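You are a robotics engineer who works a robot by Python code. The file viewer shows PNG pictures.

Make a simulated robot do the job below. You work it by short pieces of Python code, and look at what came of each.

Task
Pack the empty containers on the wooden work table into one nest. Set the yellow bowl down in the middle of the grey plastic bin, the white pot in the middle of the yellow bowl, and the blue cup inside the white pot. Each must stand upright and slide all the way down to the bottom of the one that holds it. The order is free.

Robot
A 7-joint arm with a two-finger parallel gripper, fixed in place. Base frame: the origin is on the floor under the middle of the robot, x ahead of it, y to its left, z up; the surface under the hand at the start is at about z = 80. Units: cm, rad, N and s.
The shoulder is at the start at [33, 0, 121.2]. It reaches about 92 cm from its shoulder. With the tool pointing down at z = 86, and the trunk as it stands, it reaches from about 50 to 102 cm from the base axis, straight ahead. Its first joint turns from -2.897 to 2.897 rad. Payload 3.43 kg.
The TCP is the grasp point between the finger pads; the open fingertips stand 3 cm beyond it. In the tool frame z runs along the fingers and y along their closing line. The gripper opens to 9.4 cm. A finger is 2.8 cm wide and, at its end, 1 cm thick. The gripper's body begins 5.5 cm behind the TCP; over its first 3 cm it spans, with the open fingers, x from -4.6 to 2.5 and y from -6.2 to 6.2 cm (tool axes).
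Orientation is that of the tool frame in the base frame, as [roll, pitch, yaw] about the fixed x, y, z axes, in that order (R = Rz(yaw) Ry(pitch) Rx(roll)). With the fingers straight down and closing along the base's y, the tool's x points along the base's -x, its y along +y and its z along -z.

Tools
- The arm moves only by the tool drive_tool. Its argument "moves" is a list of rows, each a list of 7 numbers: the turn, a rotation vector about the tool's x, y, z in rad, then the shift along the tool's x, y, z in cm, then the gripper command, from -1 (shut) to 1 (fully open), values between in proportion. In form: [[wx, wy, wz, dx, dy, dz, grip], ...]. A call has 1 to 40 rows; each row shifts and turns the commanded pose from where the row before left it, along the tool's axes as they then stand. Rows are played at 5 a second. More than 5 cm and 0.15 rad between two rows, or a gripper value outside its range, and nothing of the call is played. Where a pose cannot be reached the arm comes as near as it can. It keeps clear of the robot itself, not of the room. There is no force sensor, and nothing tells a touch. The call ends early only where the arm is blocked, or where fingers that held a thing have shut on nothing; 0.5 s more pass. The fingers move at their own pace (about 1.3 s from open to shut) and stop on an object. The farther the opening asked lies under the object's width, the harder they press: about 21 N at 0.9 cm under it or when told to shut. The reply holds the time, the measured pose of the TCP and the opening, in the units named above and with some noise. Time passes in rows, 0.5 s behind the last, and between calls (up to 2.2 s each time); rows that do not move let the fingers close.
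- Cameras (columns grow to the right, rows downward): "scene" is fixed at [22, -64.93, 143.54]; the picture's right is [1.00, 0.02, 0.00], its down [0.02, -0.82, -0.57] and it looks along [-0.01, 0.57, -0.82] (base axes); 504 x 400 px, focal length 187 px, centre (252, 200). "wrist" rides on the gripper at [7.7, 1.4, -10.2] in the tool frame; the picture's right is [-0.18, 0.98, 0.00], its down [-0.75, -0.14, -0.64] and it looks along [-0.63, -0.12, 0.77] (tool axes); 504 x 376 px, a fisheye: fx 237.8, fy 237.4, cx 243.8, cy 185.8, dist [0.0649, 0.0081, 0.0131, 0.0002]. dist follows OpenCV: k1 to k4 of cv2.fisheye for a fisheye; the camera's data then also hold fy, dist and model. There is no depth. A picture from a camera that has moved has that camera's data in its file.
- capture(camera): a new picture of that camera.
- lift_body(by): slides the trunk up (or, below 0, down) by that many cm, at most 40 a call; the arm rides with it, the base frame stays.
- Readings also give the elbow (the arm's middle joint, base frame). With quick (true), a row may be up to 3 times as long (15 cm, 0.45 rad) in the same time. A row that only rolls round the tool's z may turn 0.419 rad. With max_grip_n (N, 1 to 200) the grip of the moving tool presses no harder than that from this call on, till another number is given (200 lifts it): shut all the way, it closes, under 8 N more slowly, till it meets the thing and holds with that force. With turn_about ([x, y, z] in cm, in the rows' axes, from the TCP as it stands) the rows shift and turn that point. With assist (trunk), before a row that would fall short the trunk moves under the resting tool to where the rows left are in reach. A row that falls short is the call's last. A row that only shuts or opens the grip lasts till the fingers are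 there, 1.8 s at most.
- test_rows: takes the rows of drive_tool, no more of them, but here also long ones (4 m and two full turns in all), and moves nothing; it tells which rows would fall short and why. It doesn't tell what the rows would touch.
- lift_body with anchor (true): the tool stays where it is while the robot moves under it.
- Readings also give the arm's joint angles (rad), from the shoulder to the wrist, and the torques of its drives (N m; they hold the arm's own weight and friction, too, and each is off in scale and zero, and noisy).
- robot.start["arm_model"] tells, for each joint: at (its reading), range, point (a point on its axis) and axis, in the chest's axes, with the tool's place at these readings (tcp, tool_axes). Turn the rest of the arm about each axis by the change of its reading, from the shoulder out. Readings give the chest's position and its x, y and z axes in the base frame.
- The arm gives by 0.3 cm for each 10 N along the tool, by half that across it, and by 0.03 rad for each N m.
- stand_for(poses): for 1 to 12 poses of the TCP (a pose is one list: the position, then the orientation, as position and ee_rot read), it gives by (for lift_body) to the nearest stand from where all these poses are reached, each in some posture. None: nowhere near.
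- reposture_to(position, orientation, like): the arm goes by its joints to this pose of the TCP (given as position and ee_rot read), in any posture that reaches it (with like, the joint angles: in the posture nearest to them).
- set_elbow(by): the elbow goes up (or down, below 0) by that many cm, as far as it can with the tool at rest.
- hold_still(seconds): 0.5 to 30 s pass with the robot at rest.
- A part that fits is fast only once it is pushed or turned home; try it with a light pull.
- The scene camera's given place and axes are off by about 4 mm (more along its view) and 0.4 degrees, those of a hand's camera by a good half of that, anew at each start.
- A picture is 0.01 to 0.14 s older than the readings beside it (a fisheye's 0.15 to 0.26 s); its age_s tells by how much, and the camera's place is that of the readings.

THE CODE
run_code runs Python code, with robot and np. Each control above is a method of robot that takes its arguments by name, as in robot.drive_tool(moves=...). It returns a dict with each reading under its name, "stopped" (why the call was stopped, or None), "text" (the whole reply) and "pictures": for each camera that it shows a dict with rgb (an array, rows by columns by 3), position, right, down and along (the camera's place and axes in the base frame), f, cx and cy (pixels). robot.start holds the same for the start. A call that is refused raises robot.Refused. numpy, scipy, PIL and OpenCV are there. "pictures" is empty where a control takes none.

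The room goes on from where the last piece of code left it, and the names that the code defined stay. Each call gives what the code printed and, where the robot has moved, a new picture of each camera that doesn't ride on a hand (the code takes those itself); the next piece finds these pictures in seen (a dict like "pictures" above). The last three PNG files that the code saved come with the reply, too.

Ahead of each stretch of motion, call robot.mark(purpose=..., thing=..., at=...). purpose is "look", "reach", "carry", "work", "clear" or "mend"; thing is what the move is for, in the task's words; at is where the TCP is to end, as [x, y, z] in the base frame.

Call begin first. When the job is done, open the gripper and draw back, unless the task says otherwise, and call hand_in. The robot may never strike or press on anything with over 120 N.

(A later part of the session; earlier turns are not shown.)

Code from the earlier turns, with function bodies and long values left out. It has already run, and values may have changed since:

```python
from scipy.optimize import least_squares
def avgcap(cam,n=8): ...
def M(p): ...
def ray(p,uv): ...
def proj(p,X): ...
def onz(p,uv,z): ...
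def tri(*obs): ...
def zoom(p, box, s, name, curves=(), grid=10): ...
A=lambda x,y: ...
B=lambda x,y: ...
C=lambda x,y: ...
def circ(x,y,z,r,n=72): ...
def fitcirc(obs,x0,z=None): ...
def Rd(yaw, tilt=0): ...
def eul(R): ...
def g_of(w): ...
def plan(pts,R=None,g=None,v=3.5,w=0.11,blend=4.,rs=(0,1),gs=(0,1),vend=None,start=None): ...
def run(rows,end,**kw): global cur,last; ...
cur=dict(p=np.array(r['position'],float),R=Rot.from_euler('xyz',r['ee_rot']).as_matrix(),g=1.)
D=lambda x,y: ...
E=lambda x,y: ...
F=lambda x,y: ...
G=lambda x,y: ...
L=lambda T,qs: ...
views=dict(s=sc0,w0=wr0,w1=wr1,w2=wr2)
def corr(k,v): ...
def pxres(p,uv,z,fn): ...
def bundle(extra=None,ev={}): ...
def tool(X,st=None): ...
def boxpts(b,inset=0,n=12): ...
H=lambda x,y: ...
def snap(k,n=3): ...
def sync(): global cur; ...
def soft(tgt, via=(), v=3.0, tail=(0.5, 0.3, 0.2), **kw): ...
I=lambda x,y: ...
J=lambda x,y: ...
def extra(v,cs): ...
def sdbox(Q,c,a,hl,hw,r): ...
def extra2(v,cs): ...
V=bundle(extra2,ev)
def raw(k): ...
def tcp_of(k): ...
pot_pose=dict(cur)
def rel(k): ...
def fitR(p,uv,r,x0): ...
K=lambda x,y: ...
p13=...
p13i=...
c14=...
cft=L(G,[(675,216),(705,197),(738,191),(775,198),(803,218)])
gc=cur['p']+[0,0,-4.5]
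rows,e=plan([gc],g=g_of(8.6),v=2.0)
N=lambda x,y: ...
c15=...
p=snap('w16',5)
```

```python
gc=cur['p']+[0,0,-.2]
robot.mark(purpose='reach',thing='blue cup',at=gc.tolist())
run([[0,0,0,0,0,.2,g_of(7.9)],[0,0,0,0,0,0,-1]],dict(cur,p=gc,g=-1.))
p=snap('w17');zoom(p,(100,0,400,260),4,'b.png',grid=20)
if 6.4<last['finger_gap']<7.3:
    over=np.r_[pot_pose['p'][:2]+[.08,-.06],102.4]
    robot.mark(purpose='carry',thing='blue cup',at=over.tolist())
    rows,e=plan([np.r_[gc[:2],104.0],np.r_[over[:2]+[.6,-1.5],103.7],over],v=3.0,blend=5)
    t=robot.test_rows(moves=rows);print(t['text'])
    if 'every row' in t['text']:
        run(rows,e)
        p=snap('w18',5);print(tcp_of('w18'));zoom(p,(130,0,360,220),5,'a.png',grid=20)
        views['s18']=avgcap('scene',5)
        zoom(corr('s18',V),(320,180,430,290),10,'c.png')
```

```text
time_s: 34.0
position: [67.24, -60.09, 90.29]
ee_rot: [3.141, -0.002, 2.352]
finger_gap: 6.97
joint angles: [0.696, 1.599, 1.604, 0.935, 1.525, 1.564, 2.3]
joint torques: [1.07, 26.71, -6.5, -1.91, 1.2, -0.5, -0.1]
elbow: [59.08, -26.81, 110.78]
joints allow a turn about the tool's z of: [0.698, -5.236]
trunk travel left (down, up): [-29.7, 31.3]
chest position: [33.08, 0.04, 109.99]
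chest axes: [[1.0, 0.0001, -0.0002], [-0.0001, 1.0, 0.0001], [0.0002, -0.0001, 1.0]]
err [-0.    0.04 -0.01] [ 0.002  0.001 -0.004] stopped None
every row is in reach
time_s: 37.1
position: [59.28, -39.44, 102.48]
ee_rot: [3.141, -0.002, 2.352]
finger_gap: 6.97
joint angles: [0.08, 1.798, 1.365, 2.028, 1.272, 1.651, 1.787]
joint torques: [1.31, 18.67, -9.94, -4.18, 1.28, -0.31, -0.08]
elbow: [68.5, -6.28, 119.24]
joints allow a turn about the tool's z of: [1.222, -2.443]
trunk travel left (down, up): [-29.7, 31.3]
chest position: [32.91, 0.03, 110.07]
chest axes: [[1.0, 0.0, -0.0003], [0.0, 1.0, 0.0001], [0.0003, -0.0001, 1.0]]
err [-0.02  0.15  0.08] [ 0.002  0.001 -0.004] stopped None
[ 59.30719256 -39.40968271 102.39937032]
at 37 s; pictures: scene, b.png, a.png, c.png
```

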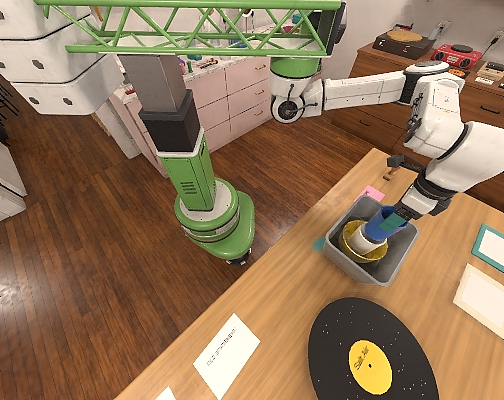

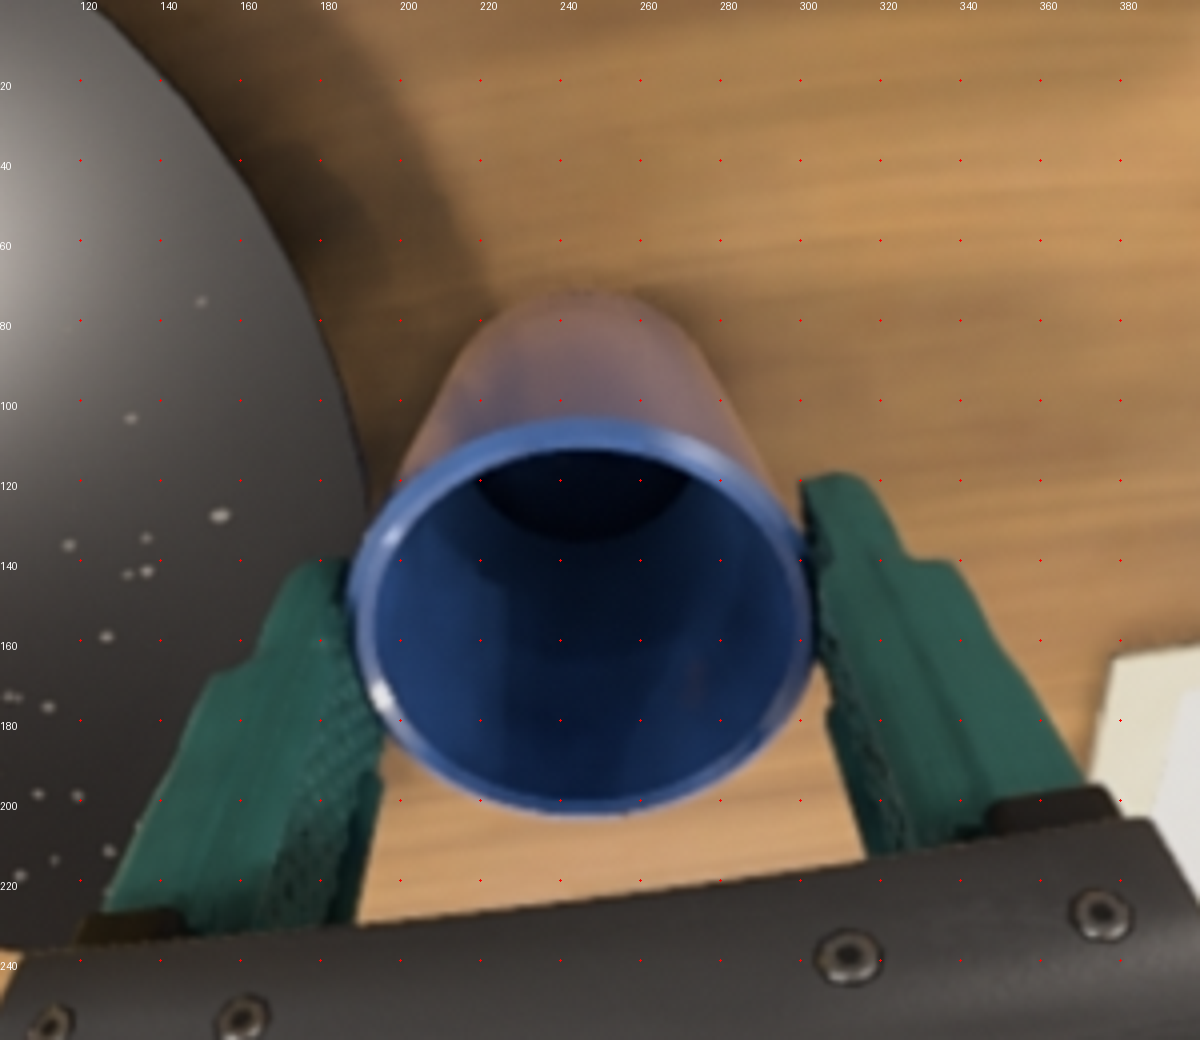

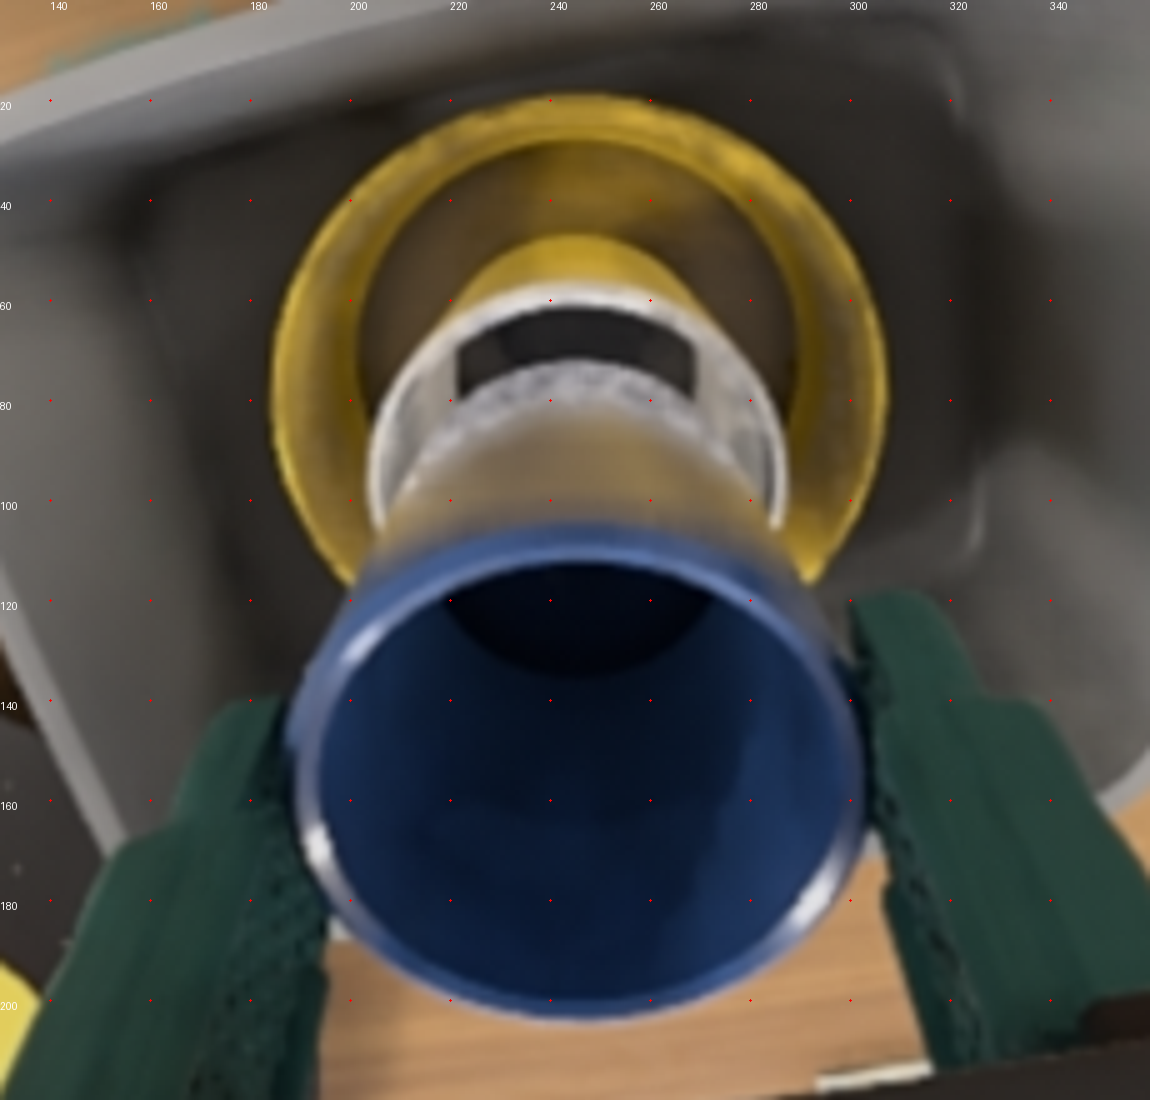

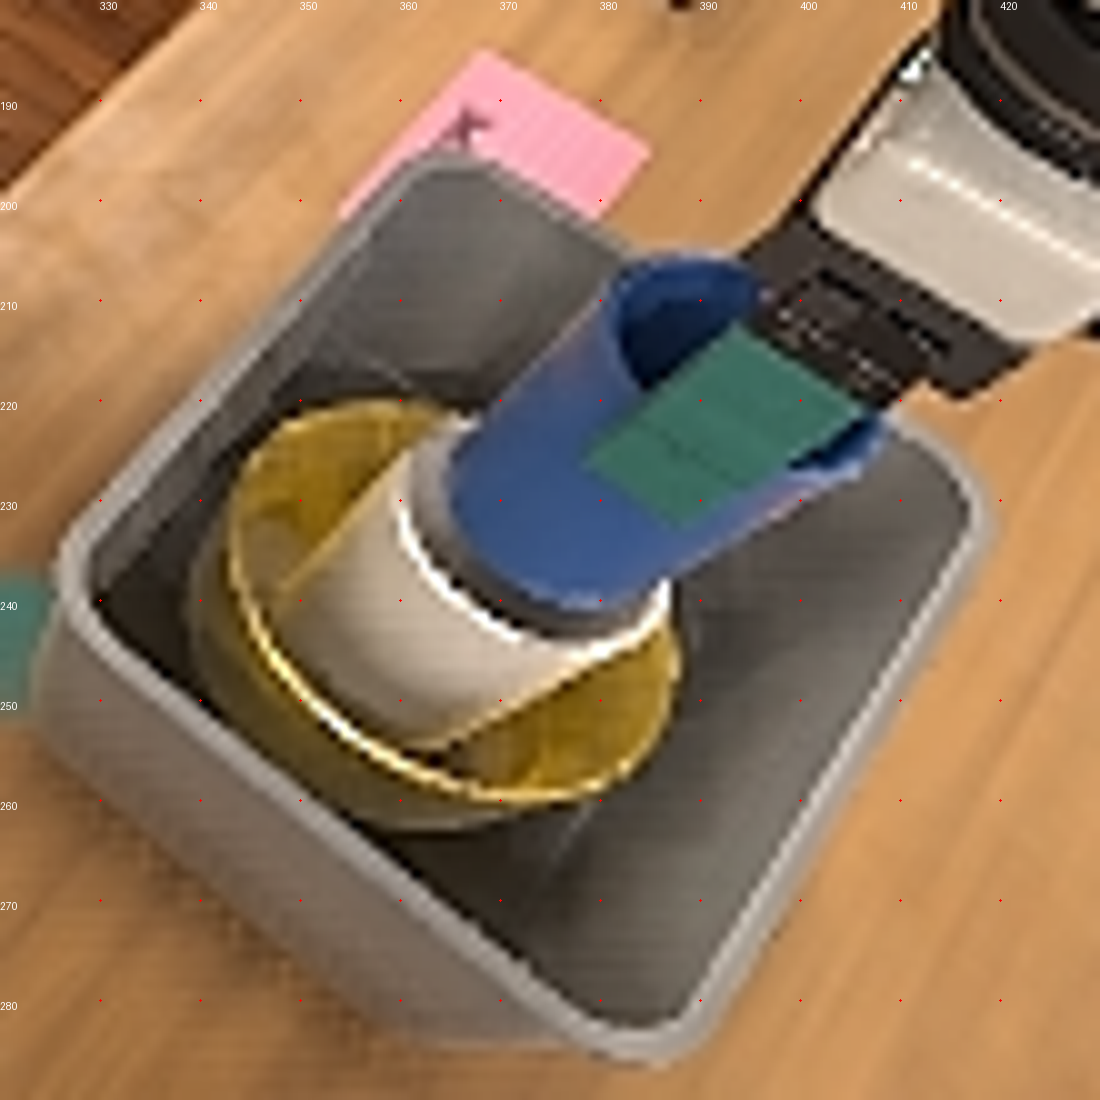

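```python
O=lambda x,y:np.array([130+x/5,y/5])
p18=L(O,[(374,525),(366,470),(383,400),(430,338),(500,296),(577,282),(660,297),(725,340),(772,405),(788,470),(782,525)])
p18i=L(O,[(460,345),(515,315),(577,305),(640,316),(692,345),(768,480),(387,480)])
cf18=L(O,[(460,402),(510,372),(577,359),(645,372),(695,403)])
cr18=L(O,[(580,520),(690,540),(790,605),(868,770),(835,905),(735,990),(585,1024),(440,992),(335,910),(292,780),(350,625),(460,543)])
b18=L(O,[(350,585),(290,490),(271,385),(305,250),(410,140),(577,93),(750,142),(855,255),(889,390),(868,500),(815,580)])
r=rel('w18')
print('pot free',fitR(r,p18,4.0,[0,0,-11.6]))
for z in(-11.5,-11.7): print('pot',fitcirc([(r,p18)],[0,0,z,4],z),fitcirc([(r,p18i)],[0,0,z,4],z))
print('cup rim',fitR(r,cr18,3.5,[0,0,-1.5]))
s=least_squares(lambda v:np.hypot(*(onz(r,cf18,-10.35)[:,:2]-v).T)-3.14,[0,0]);print('cup foot',s.x)
print('bowl',fitR(r,b18,7.05,[0,0,-16.6]))
```

```text
pot free (array([ -0.17,   0.25, -11.78]), np.float64(0.017))
pot (array([ -0.23,   0.33, -11.5 ,   3.95]), np.float64(0.016)) (array([ -0.19,   0.27, -11.5 ,   3.57]), np.float64(0.017))
pot (array([ -0.19,   0.27, -11.7 ,   3.98]), np.float64(0.017)) (array([ -0.16,   0.22, -11.7 ,   3.61]), np.float64(0.017))
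cup rim (array([ 0.05, -0.03, -1.48]), np.float64(0.053))
cup foot [-0.04467438  0.04606217]
bowl (array([ -0.21,   0.44, -16.9 ]), np.float64(0.027))
at 37 s; pictures: none, as the robot has not moved
```

```python
tgt=cur['p']+[-.11,.16,-8.35]
robot.mark(purpose='carry',thing='blue cup',at=tgt.tolist())
steps=[[-.07,.10,-.25],[-.04,.06,-.5],[0,0,-.8],[0,0,-1.1],[0,0,-1.3],[0,0,-1.3],[0,0,-1.2],[0,0,-1.0],[0,0,-.6],[0,0,-.3]]
print(np.sum(steps,0))
rows=[[0,0,0,*[float(x) for x in cur['R'].T@np.array(s)],-1] for s in steps]
run(rows,dict(cur,p=tgt))
p=snap('w19',5);zoom(p,(130,0,360,220),5,'a.png',grid=20)
views['s19']=avgcap('scene',5)
zoom(corr('s19',V),(320,180,430,290),10,'c.png')
```

```text
[-0.11  0.16 -8.35]
time_s: 39.4
position: [59.14, -39.36, 94.03]
ee_rot: [3.141, -0.002, 2.352]
finger_gap: 6.97
joint angles: [0.077, 1.686, 1.522, 2.098, 1.443, 1.555, 1.758]
joint torques: [1.14, 19.21, -10.35, -2.6, 1.21, -0.21, -0.02]
elbow: [69.3, -6.67, 114.62]
joints allow a turn about the tool's z of: [1.222, -4.712]
trunk travel left (down, up): [-29.7, 31.3]
chest position: [32.91, 0.03, 110.07]
chest axes: [[1.0, 0.0, -0.0003], [0.0, 1.0, 0.0001], [0.0003, -0.0001, 1.0]]
err [-0.05  0.07 -0.02] [ 0.002  0.001 -0.004] stopped None
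at 39 s; pictures: scene, a.png, c.png
```

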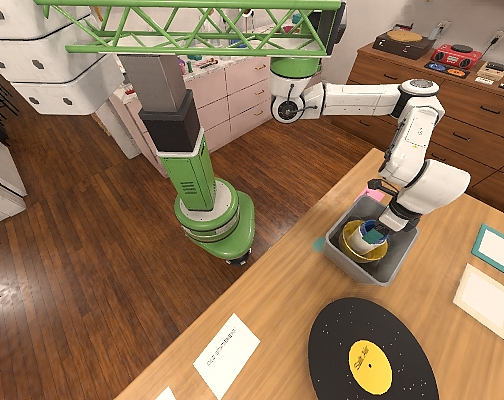

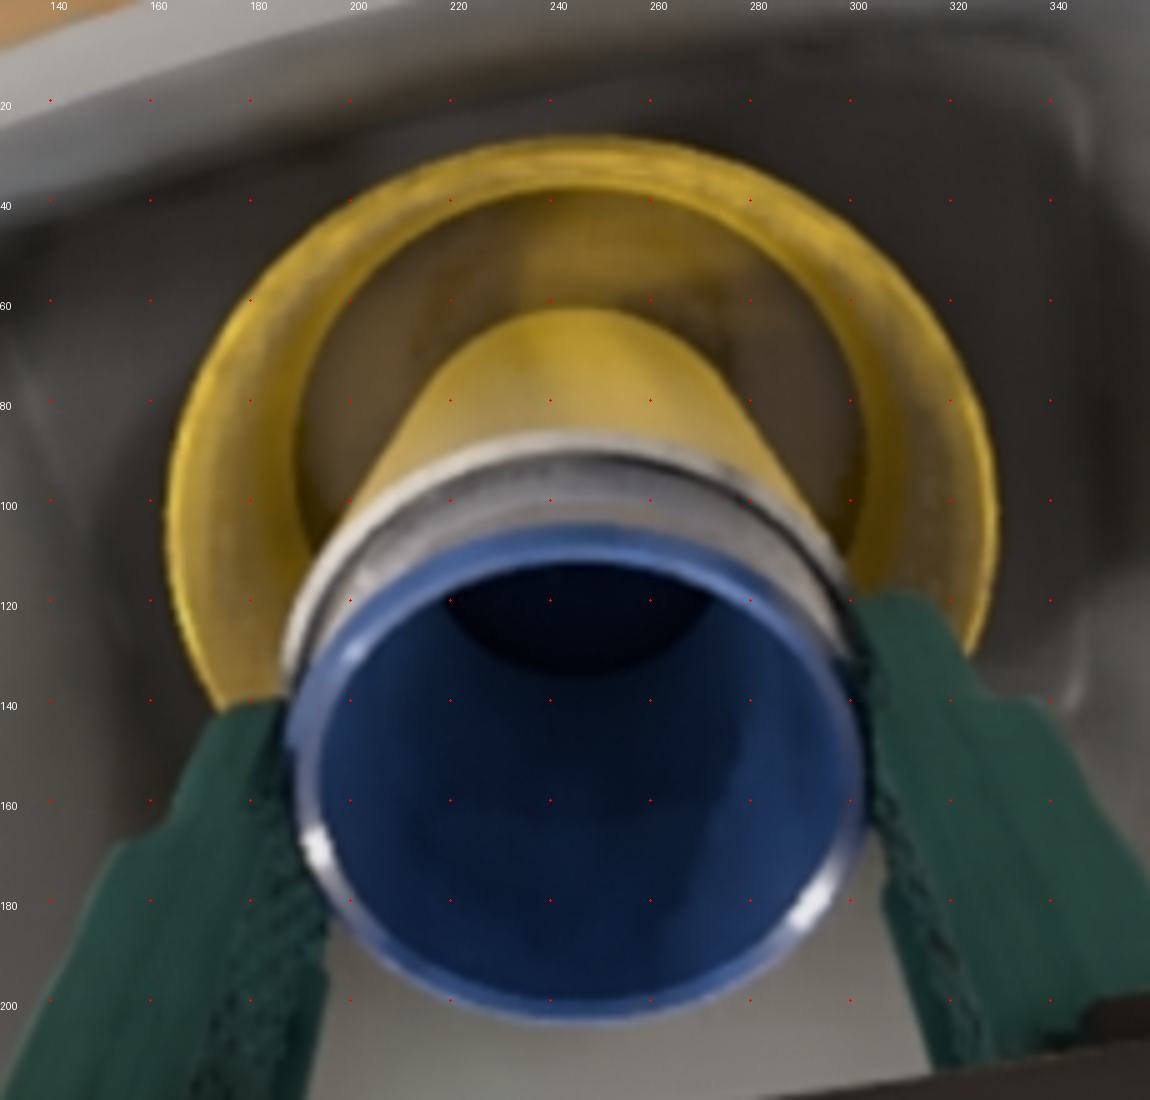

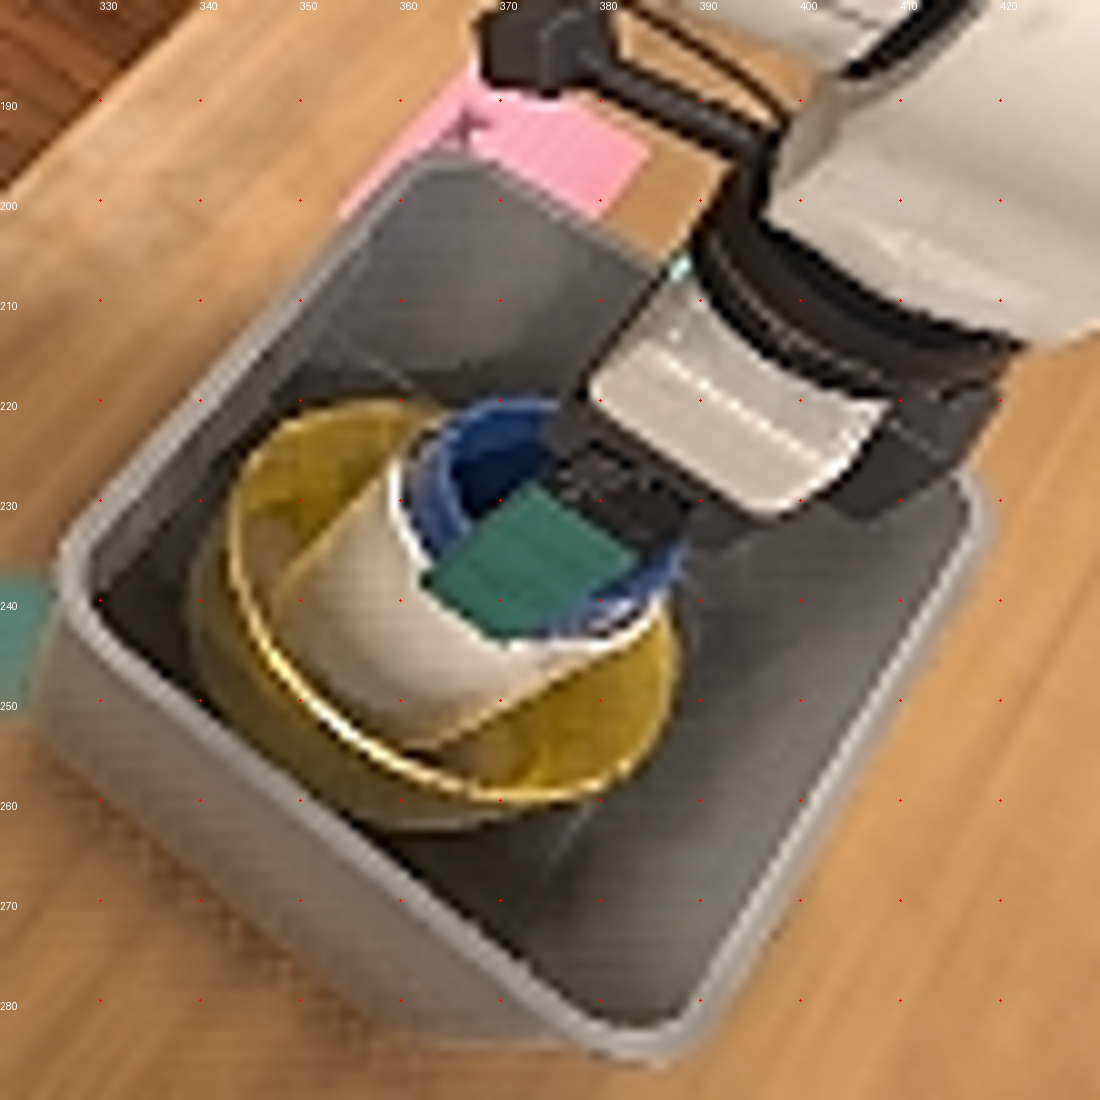

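```python
robot.mark(purpose='clear',thing='blue cup',at=cur['p'].tolist())
run([[0,0,0,0,0,0,1]],dict(cur,g=1.))
p=snap('w20',6);zoom(p,(170,60,320,200),8,'a.png',grid=20)
views['s20']=avgcap('scene',5)
zoom(corr('s20',V),(320,180,430,290),10,'c.png')
```

```text
time_s: 40.4
position: [59.19, -39.34, 94.05]
ee_rot: [3.141, -0.002, 2.352]
finger_gap: 9.41
joint angles: [0.077, 1.688, 1.52, 2.096, 1.44, 1.557, 1.758]
joint torques: [1.25, 18.48, -9.2, -2.33, 1.16, -0.29, -0.05]
elbow: [69.18, -6.48, 114.69]
joints allow a turn about the tool's z of: [1.222, -4.712]
trunk travel left (down, up): [-29.7, 31.3]
chest position: [32.9, 0.03, 110.08]
chest axes: [[1.0, 0.0, -0.0002], [0.0, 1.0, 0.0], [0.0002, 0.0, 1.0]]
err [ 0.    0.09 -0.  ] [ 0.002  0.001 -0.004] stopped None
at 40 s; pictures: scene, a.png, c.png
```

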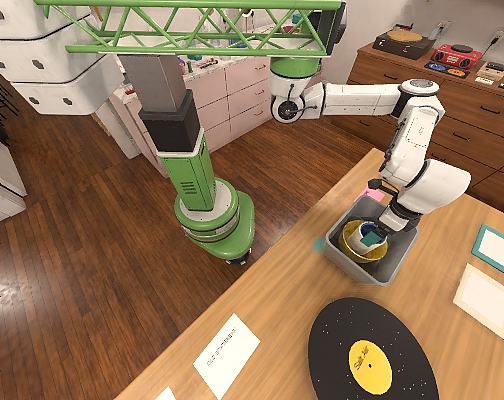

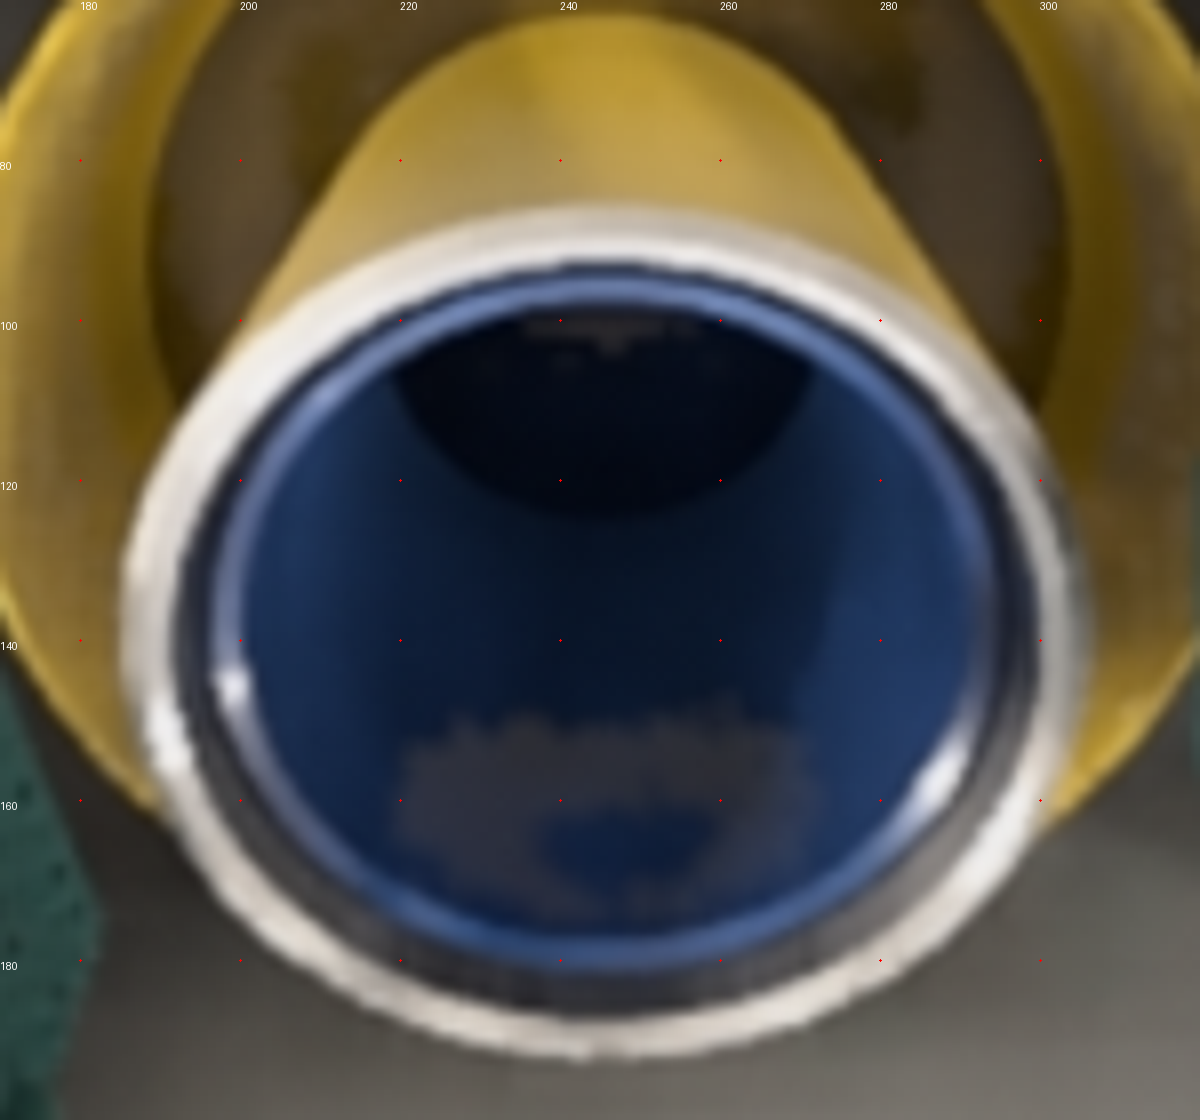

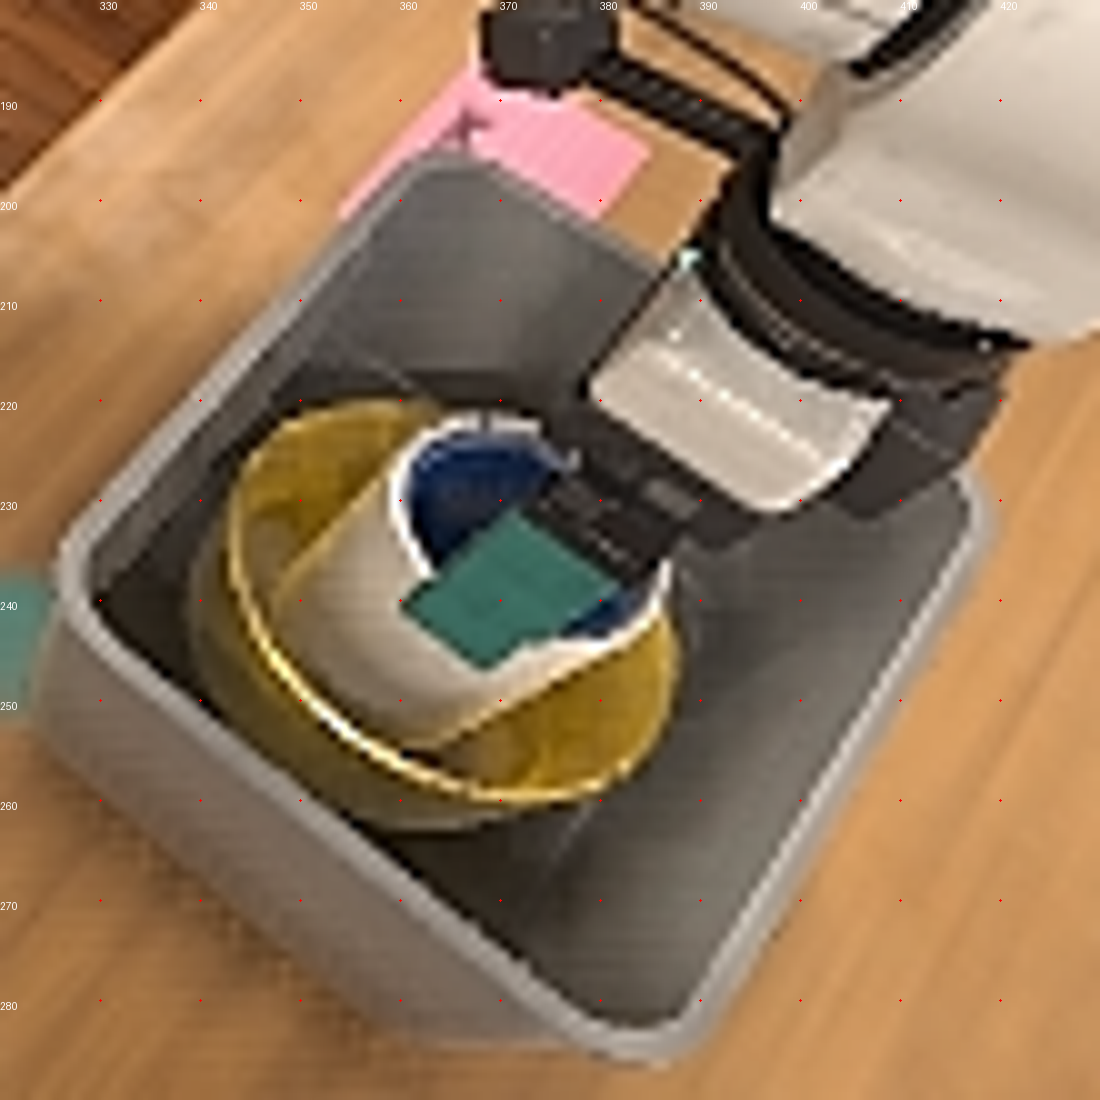

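```python
Q=lambda x,y:np.array([170+x/8,60+y/8])
ci18=L(O,[(580,562),(715,598),(805,680),(843,780),(810,885),(720,968),(585,1000),(450,970),(355,890),(320,780),(360,675),(445,598)])
ci20=L(Q,[(610,304),(810,367),(925,480),(968,620),(925,760),(800,885),(605,938),(420,890),(290,770),(242,620),(285,478),(395,367)])
po20=L(Q,[(610,203),(830,255),(1020,420),(1092,630),(1035,830),(850,1003),(605,1060),(360,1000),(175,840),(118,630),(185,410),(380,255)])
a,_=fitcirc([(rel('w18'),ci18)],[0,0,-1.45,3.2],-1.45);print(a)
print('cup now',fitR(rel('w20'),ci20,a[3],[0,0,-4]),'pot',fitR(rel('w20'),po20,4.01,[0,0,-3.3]))
cfl18=L(O,[(445,605),(490,652),(580,679),(665,652),(712,605)]);cfl20=L(Q,[(397,378),(470,475),(605,521),(740,473),(810,378)])
a,_=fitcirc([(rel('w18'),cfl18)],[0,0,-9.9,2.8],-9.9);print(a)
print([(z,fitcirc([(rel('w20'),cfl20)],[0,0,z,2.8],z)[0]) for z in(-12,-12.4,-12.8)])
print('expected rim step',(V['pot'][2]-80)-(V['cup'][2]-80)-.43)
```

```text
[ 0.04 -0.02 -1.45  3.07]
cup now (array([ 0.06, -0.11, -4.11]), np.float64(0.021)) pot (array([ 0.01, -0.06, -3.34]), np.float64(0.02))
[ 0.02 -0.01 -9.9   2.69]
[(-12, array([ -0.03,   0.03, -12.  ,   2.6 ])), (-12.4, array([  0.05,  -0.08, -12.4 ,   2.64])), (-12.8, array([  0.13,  -0.2 , -12.8 ,   2.69]))]
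expected rim step 0.6514945014806484
at 40 s; pictures: none, as the robot has not moved
```

```python
end=cur['p']+[0,0,14]
rows,e=plan([end],v=3.5)
t=robot.test_rows(moves=rows);print(t['text'])
robot.mark(purpose='clear',thing='blue cup',at=end.tolist())
run(rows,e)
p=snap('w21',4);zoom(p,(0,0,504,376),3,'a.png',[boxpts(V['bin'])],grid=0)
views['s21']=avgcap('scene',5)
zoom(corr('s21',V),(240,150,504,400),5,'c.png',[boxpts(V['bin']),circ(51.52,-71.2,83.26,14.9)],grid=0)
```

```text
every row is in reach
time_s: 42.3
position: [58.94, -39.44, 108.0]
ee_rot: [3.141, -0.002, 2.352]
finger_gap: 9.41
joint angles: [0.091, 1.874, 1.274, 1.96, 1.169, 1.717, 1.806]
joint torques: [1.71, 17.84, -8.92, -4.61, 1.12, -0.22, -0.06]
elbow: [67.63, -6.61, 122.51]
joints allow a turn about the tool's z of: [1.222, -1.396]
trunk travel left (down, up): [-29.7, 31.3]
chest position: [32.9, 0.04, 110.08]
chest axes: [[1.0, 0.0, -0.0002], [0.0, 1.0, 0.0], [0.0002, 0.0, 1.0]]
err [-0.25 -0.01 -0.05] [ 0.002  0.001 -0.004] stopped None
at 42 s; pictures: scene, a.png, c.png
```

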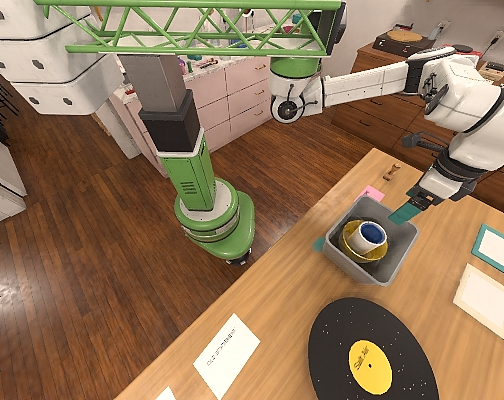

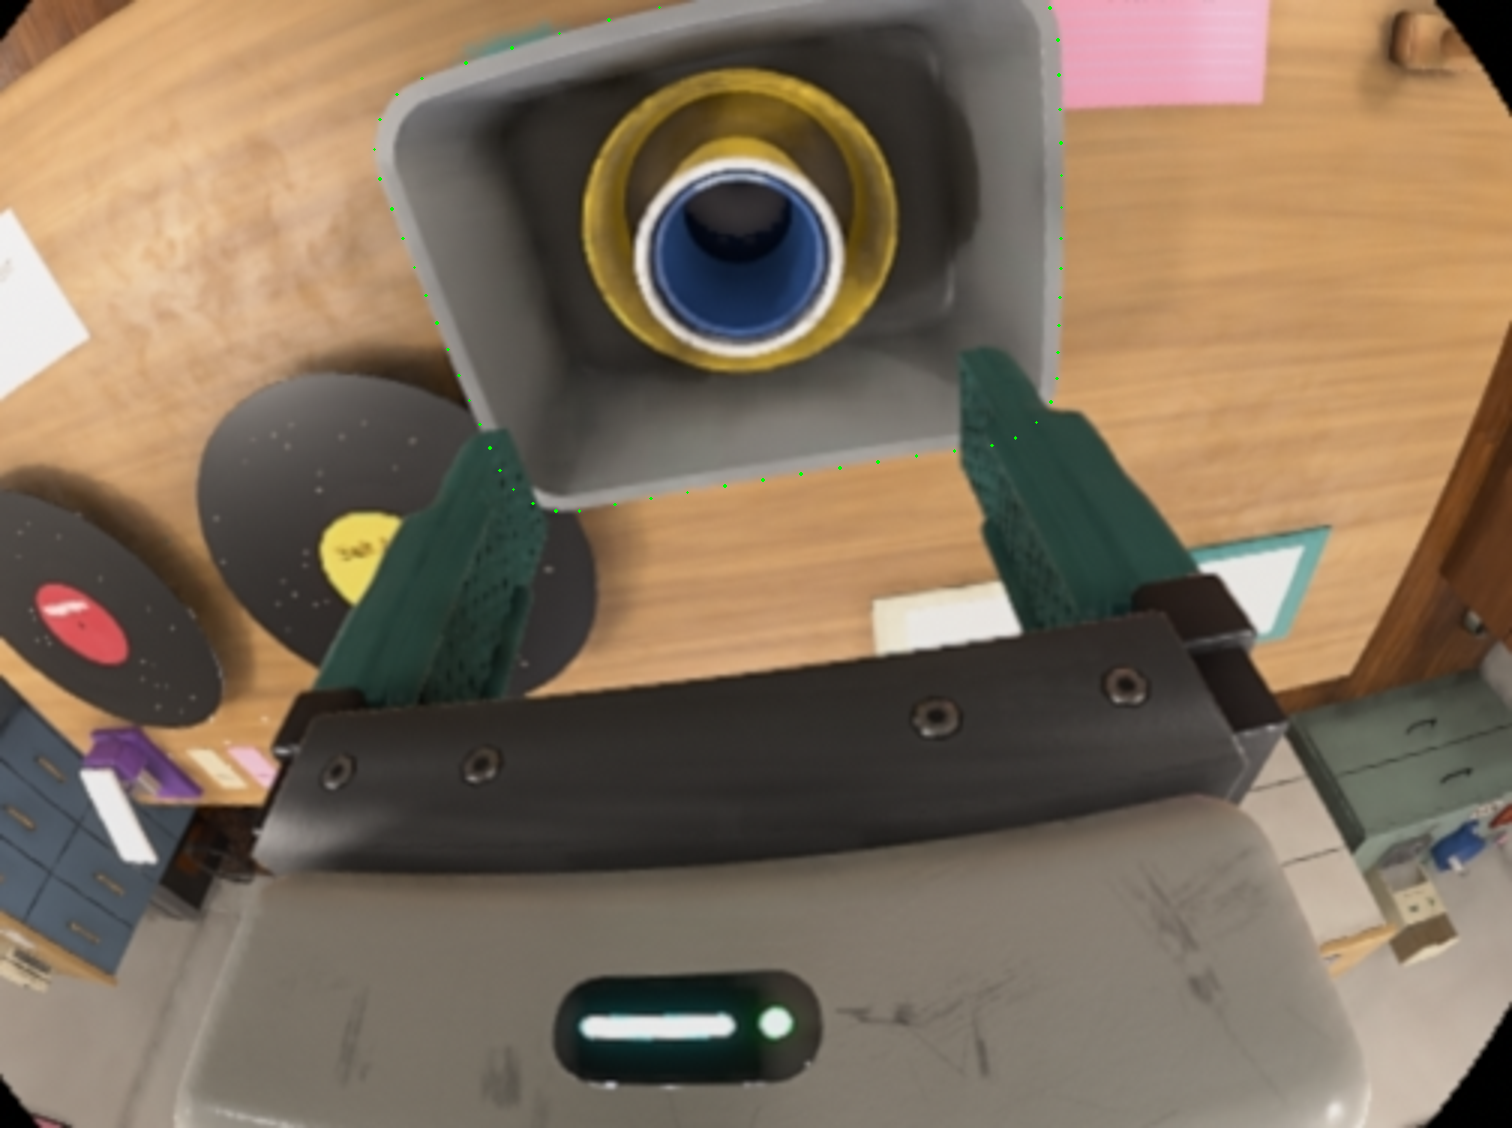

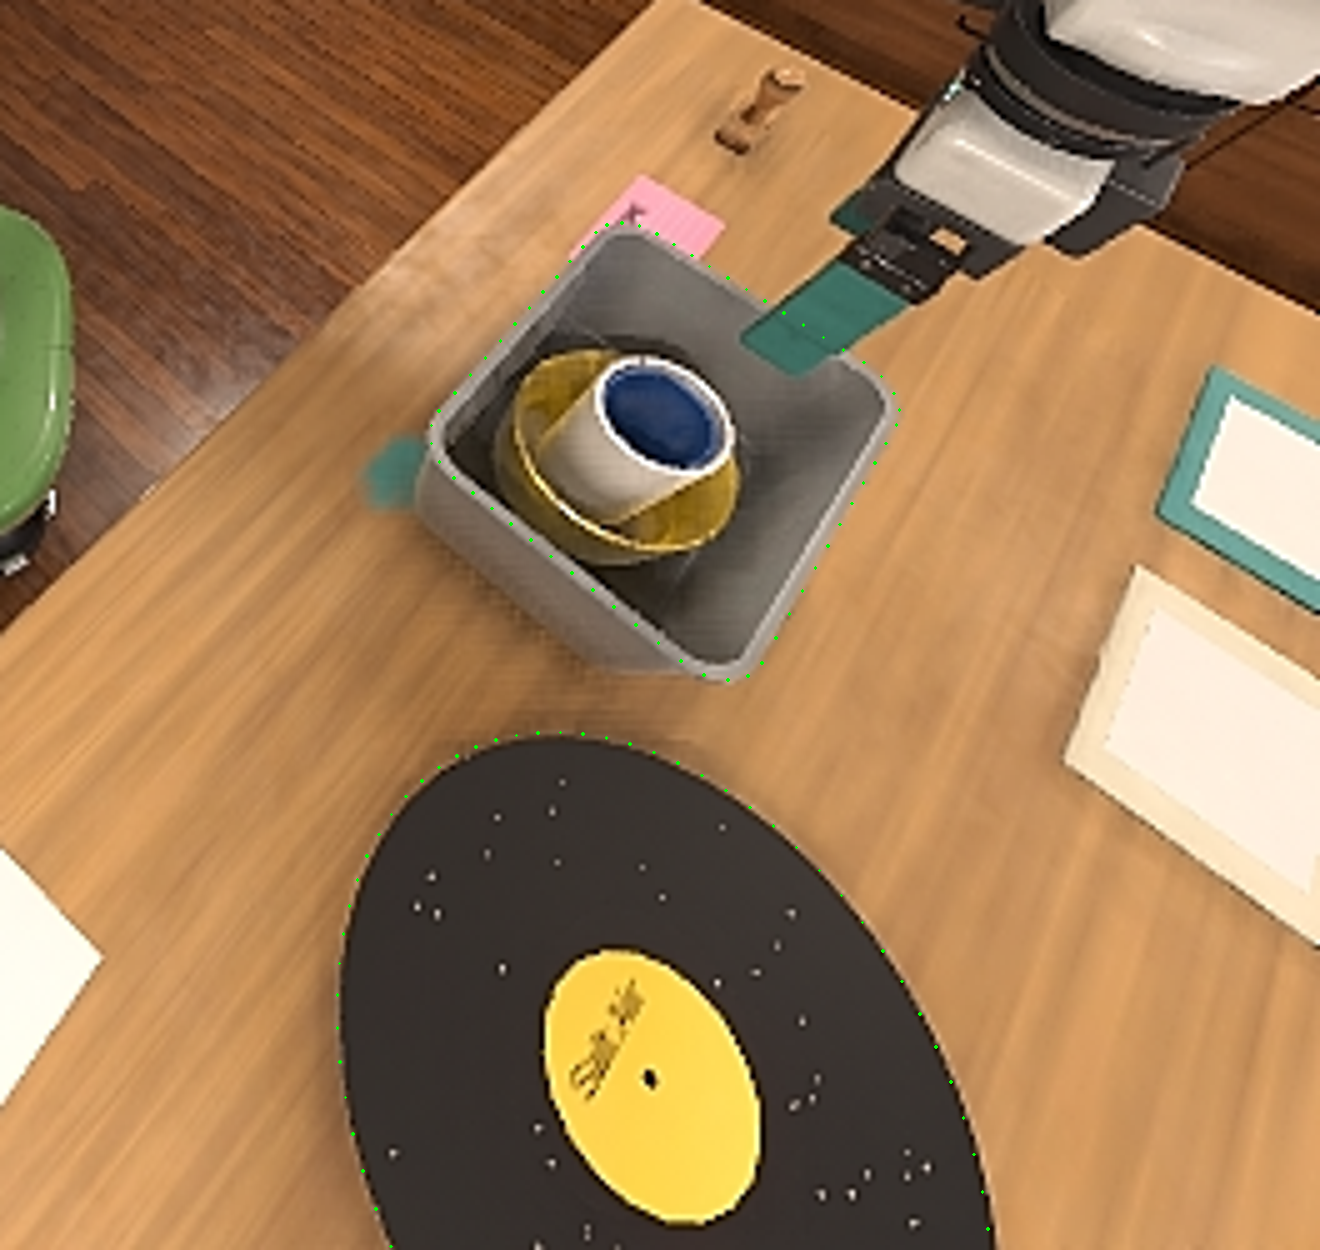

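Request:
hand_in()

```text
Handed in.
```

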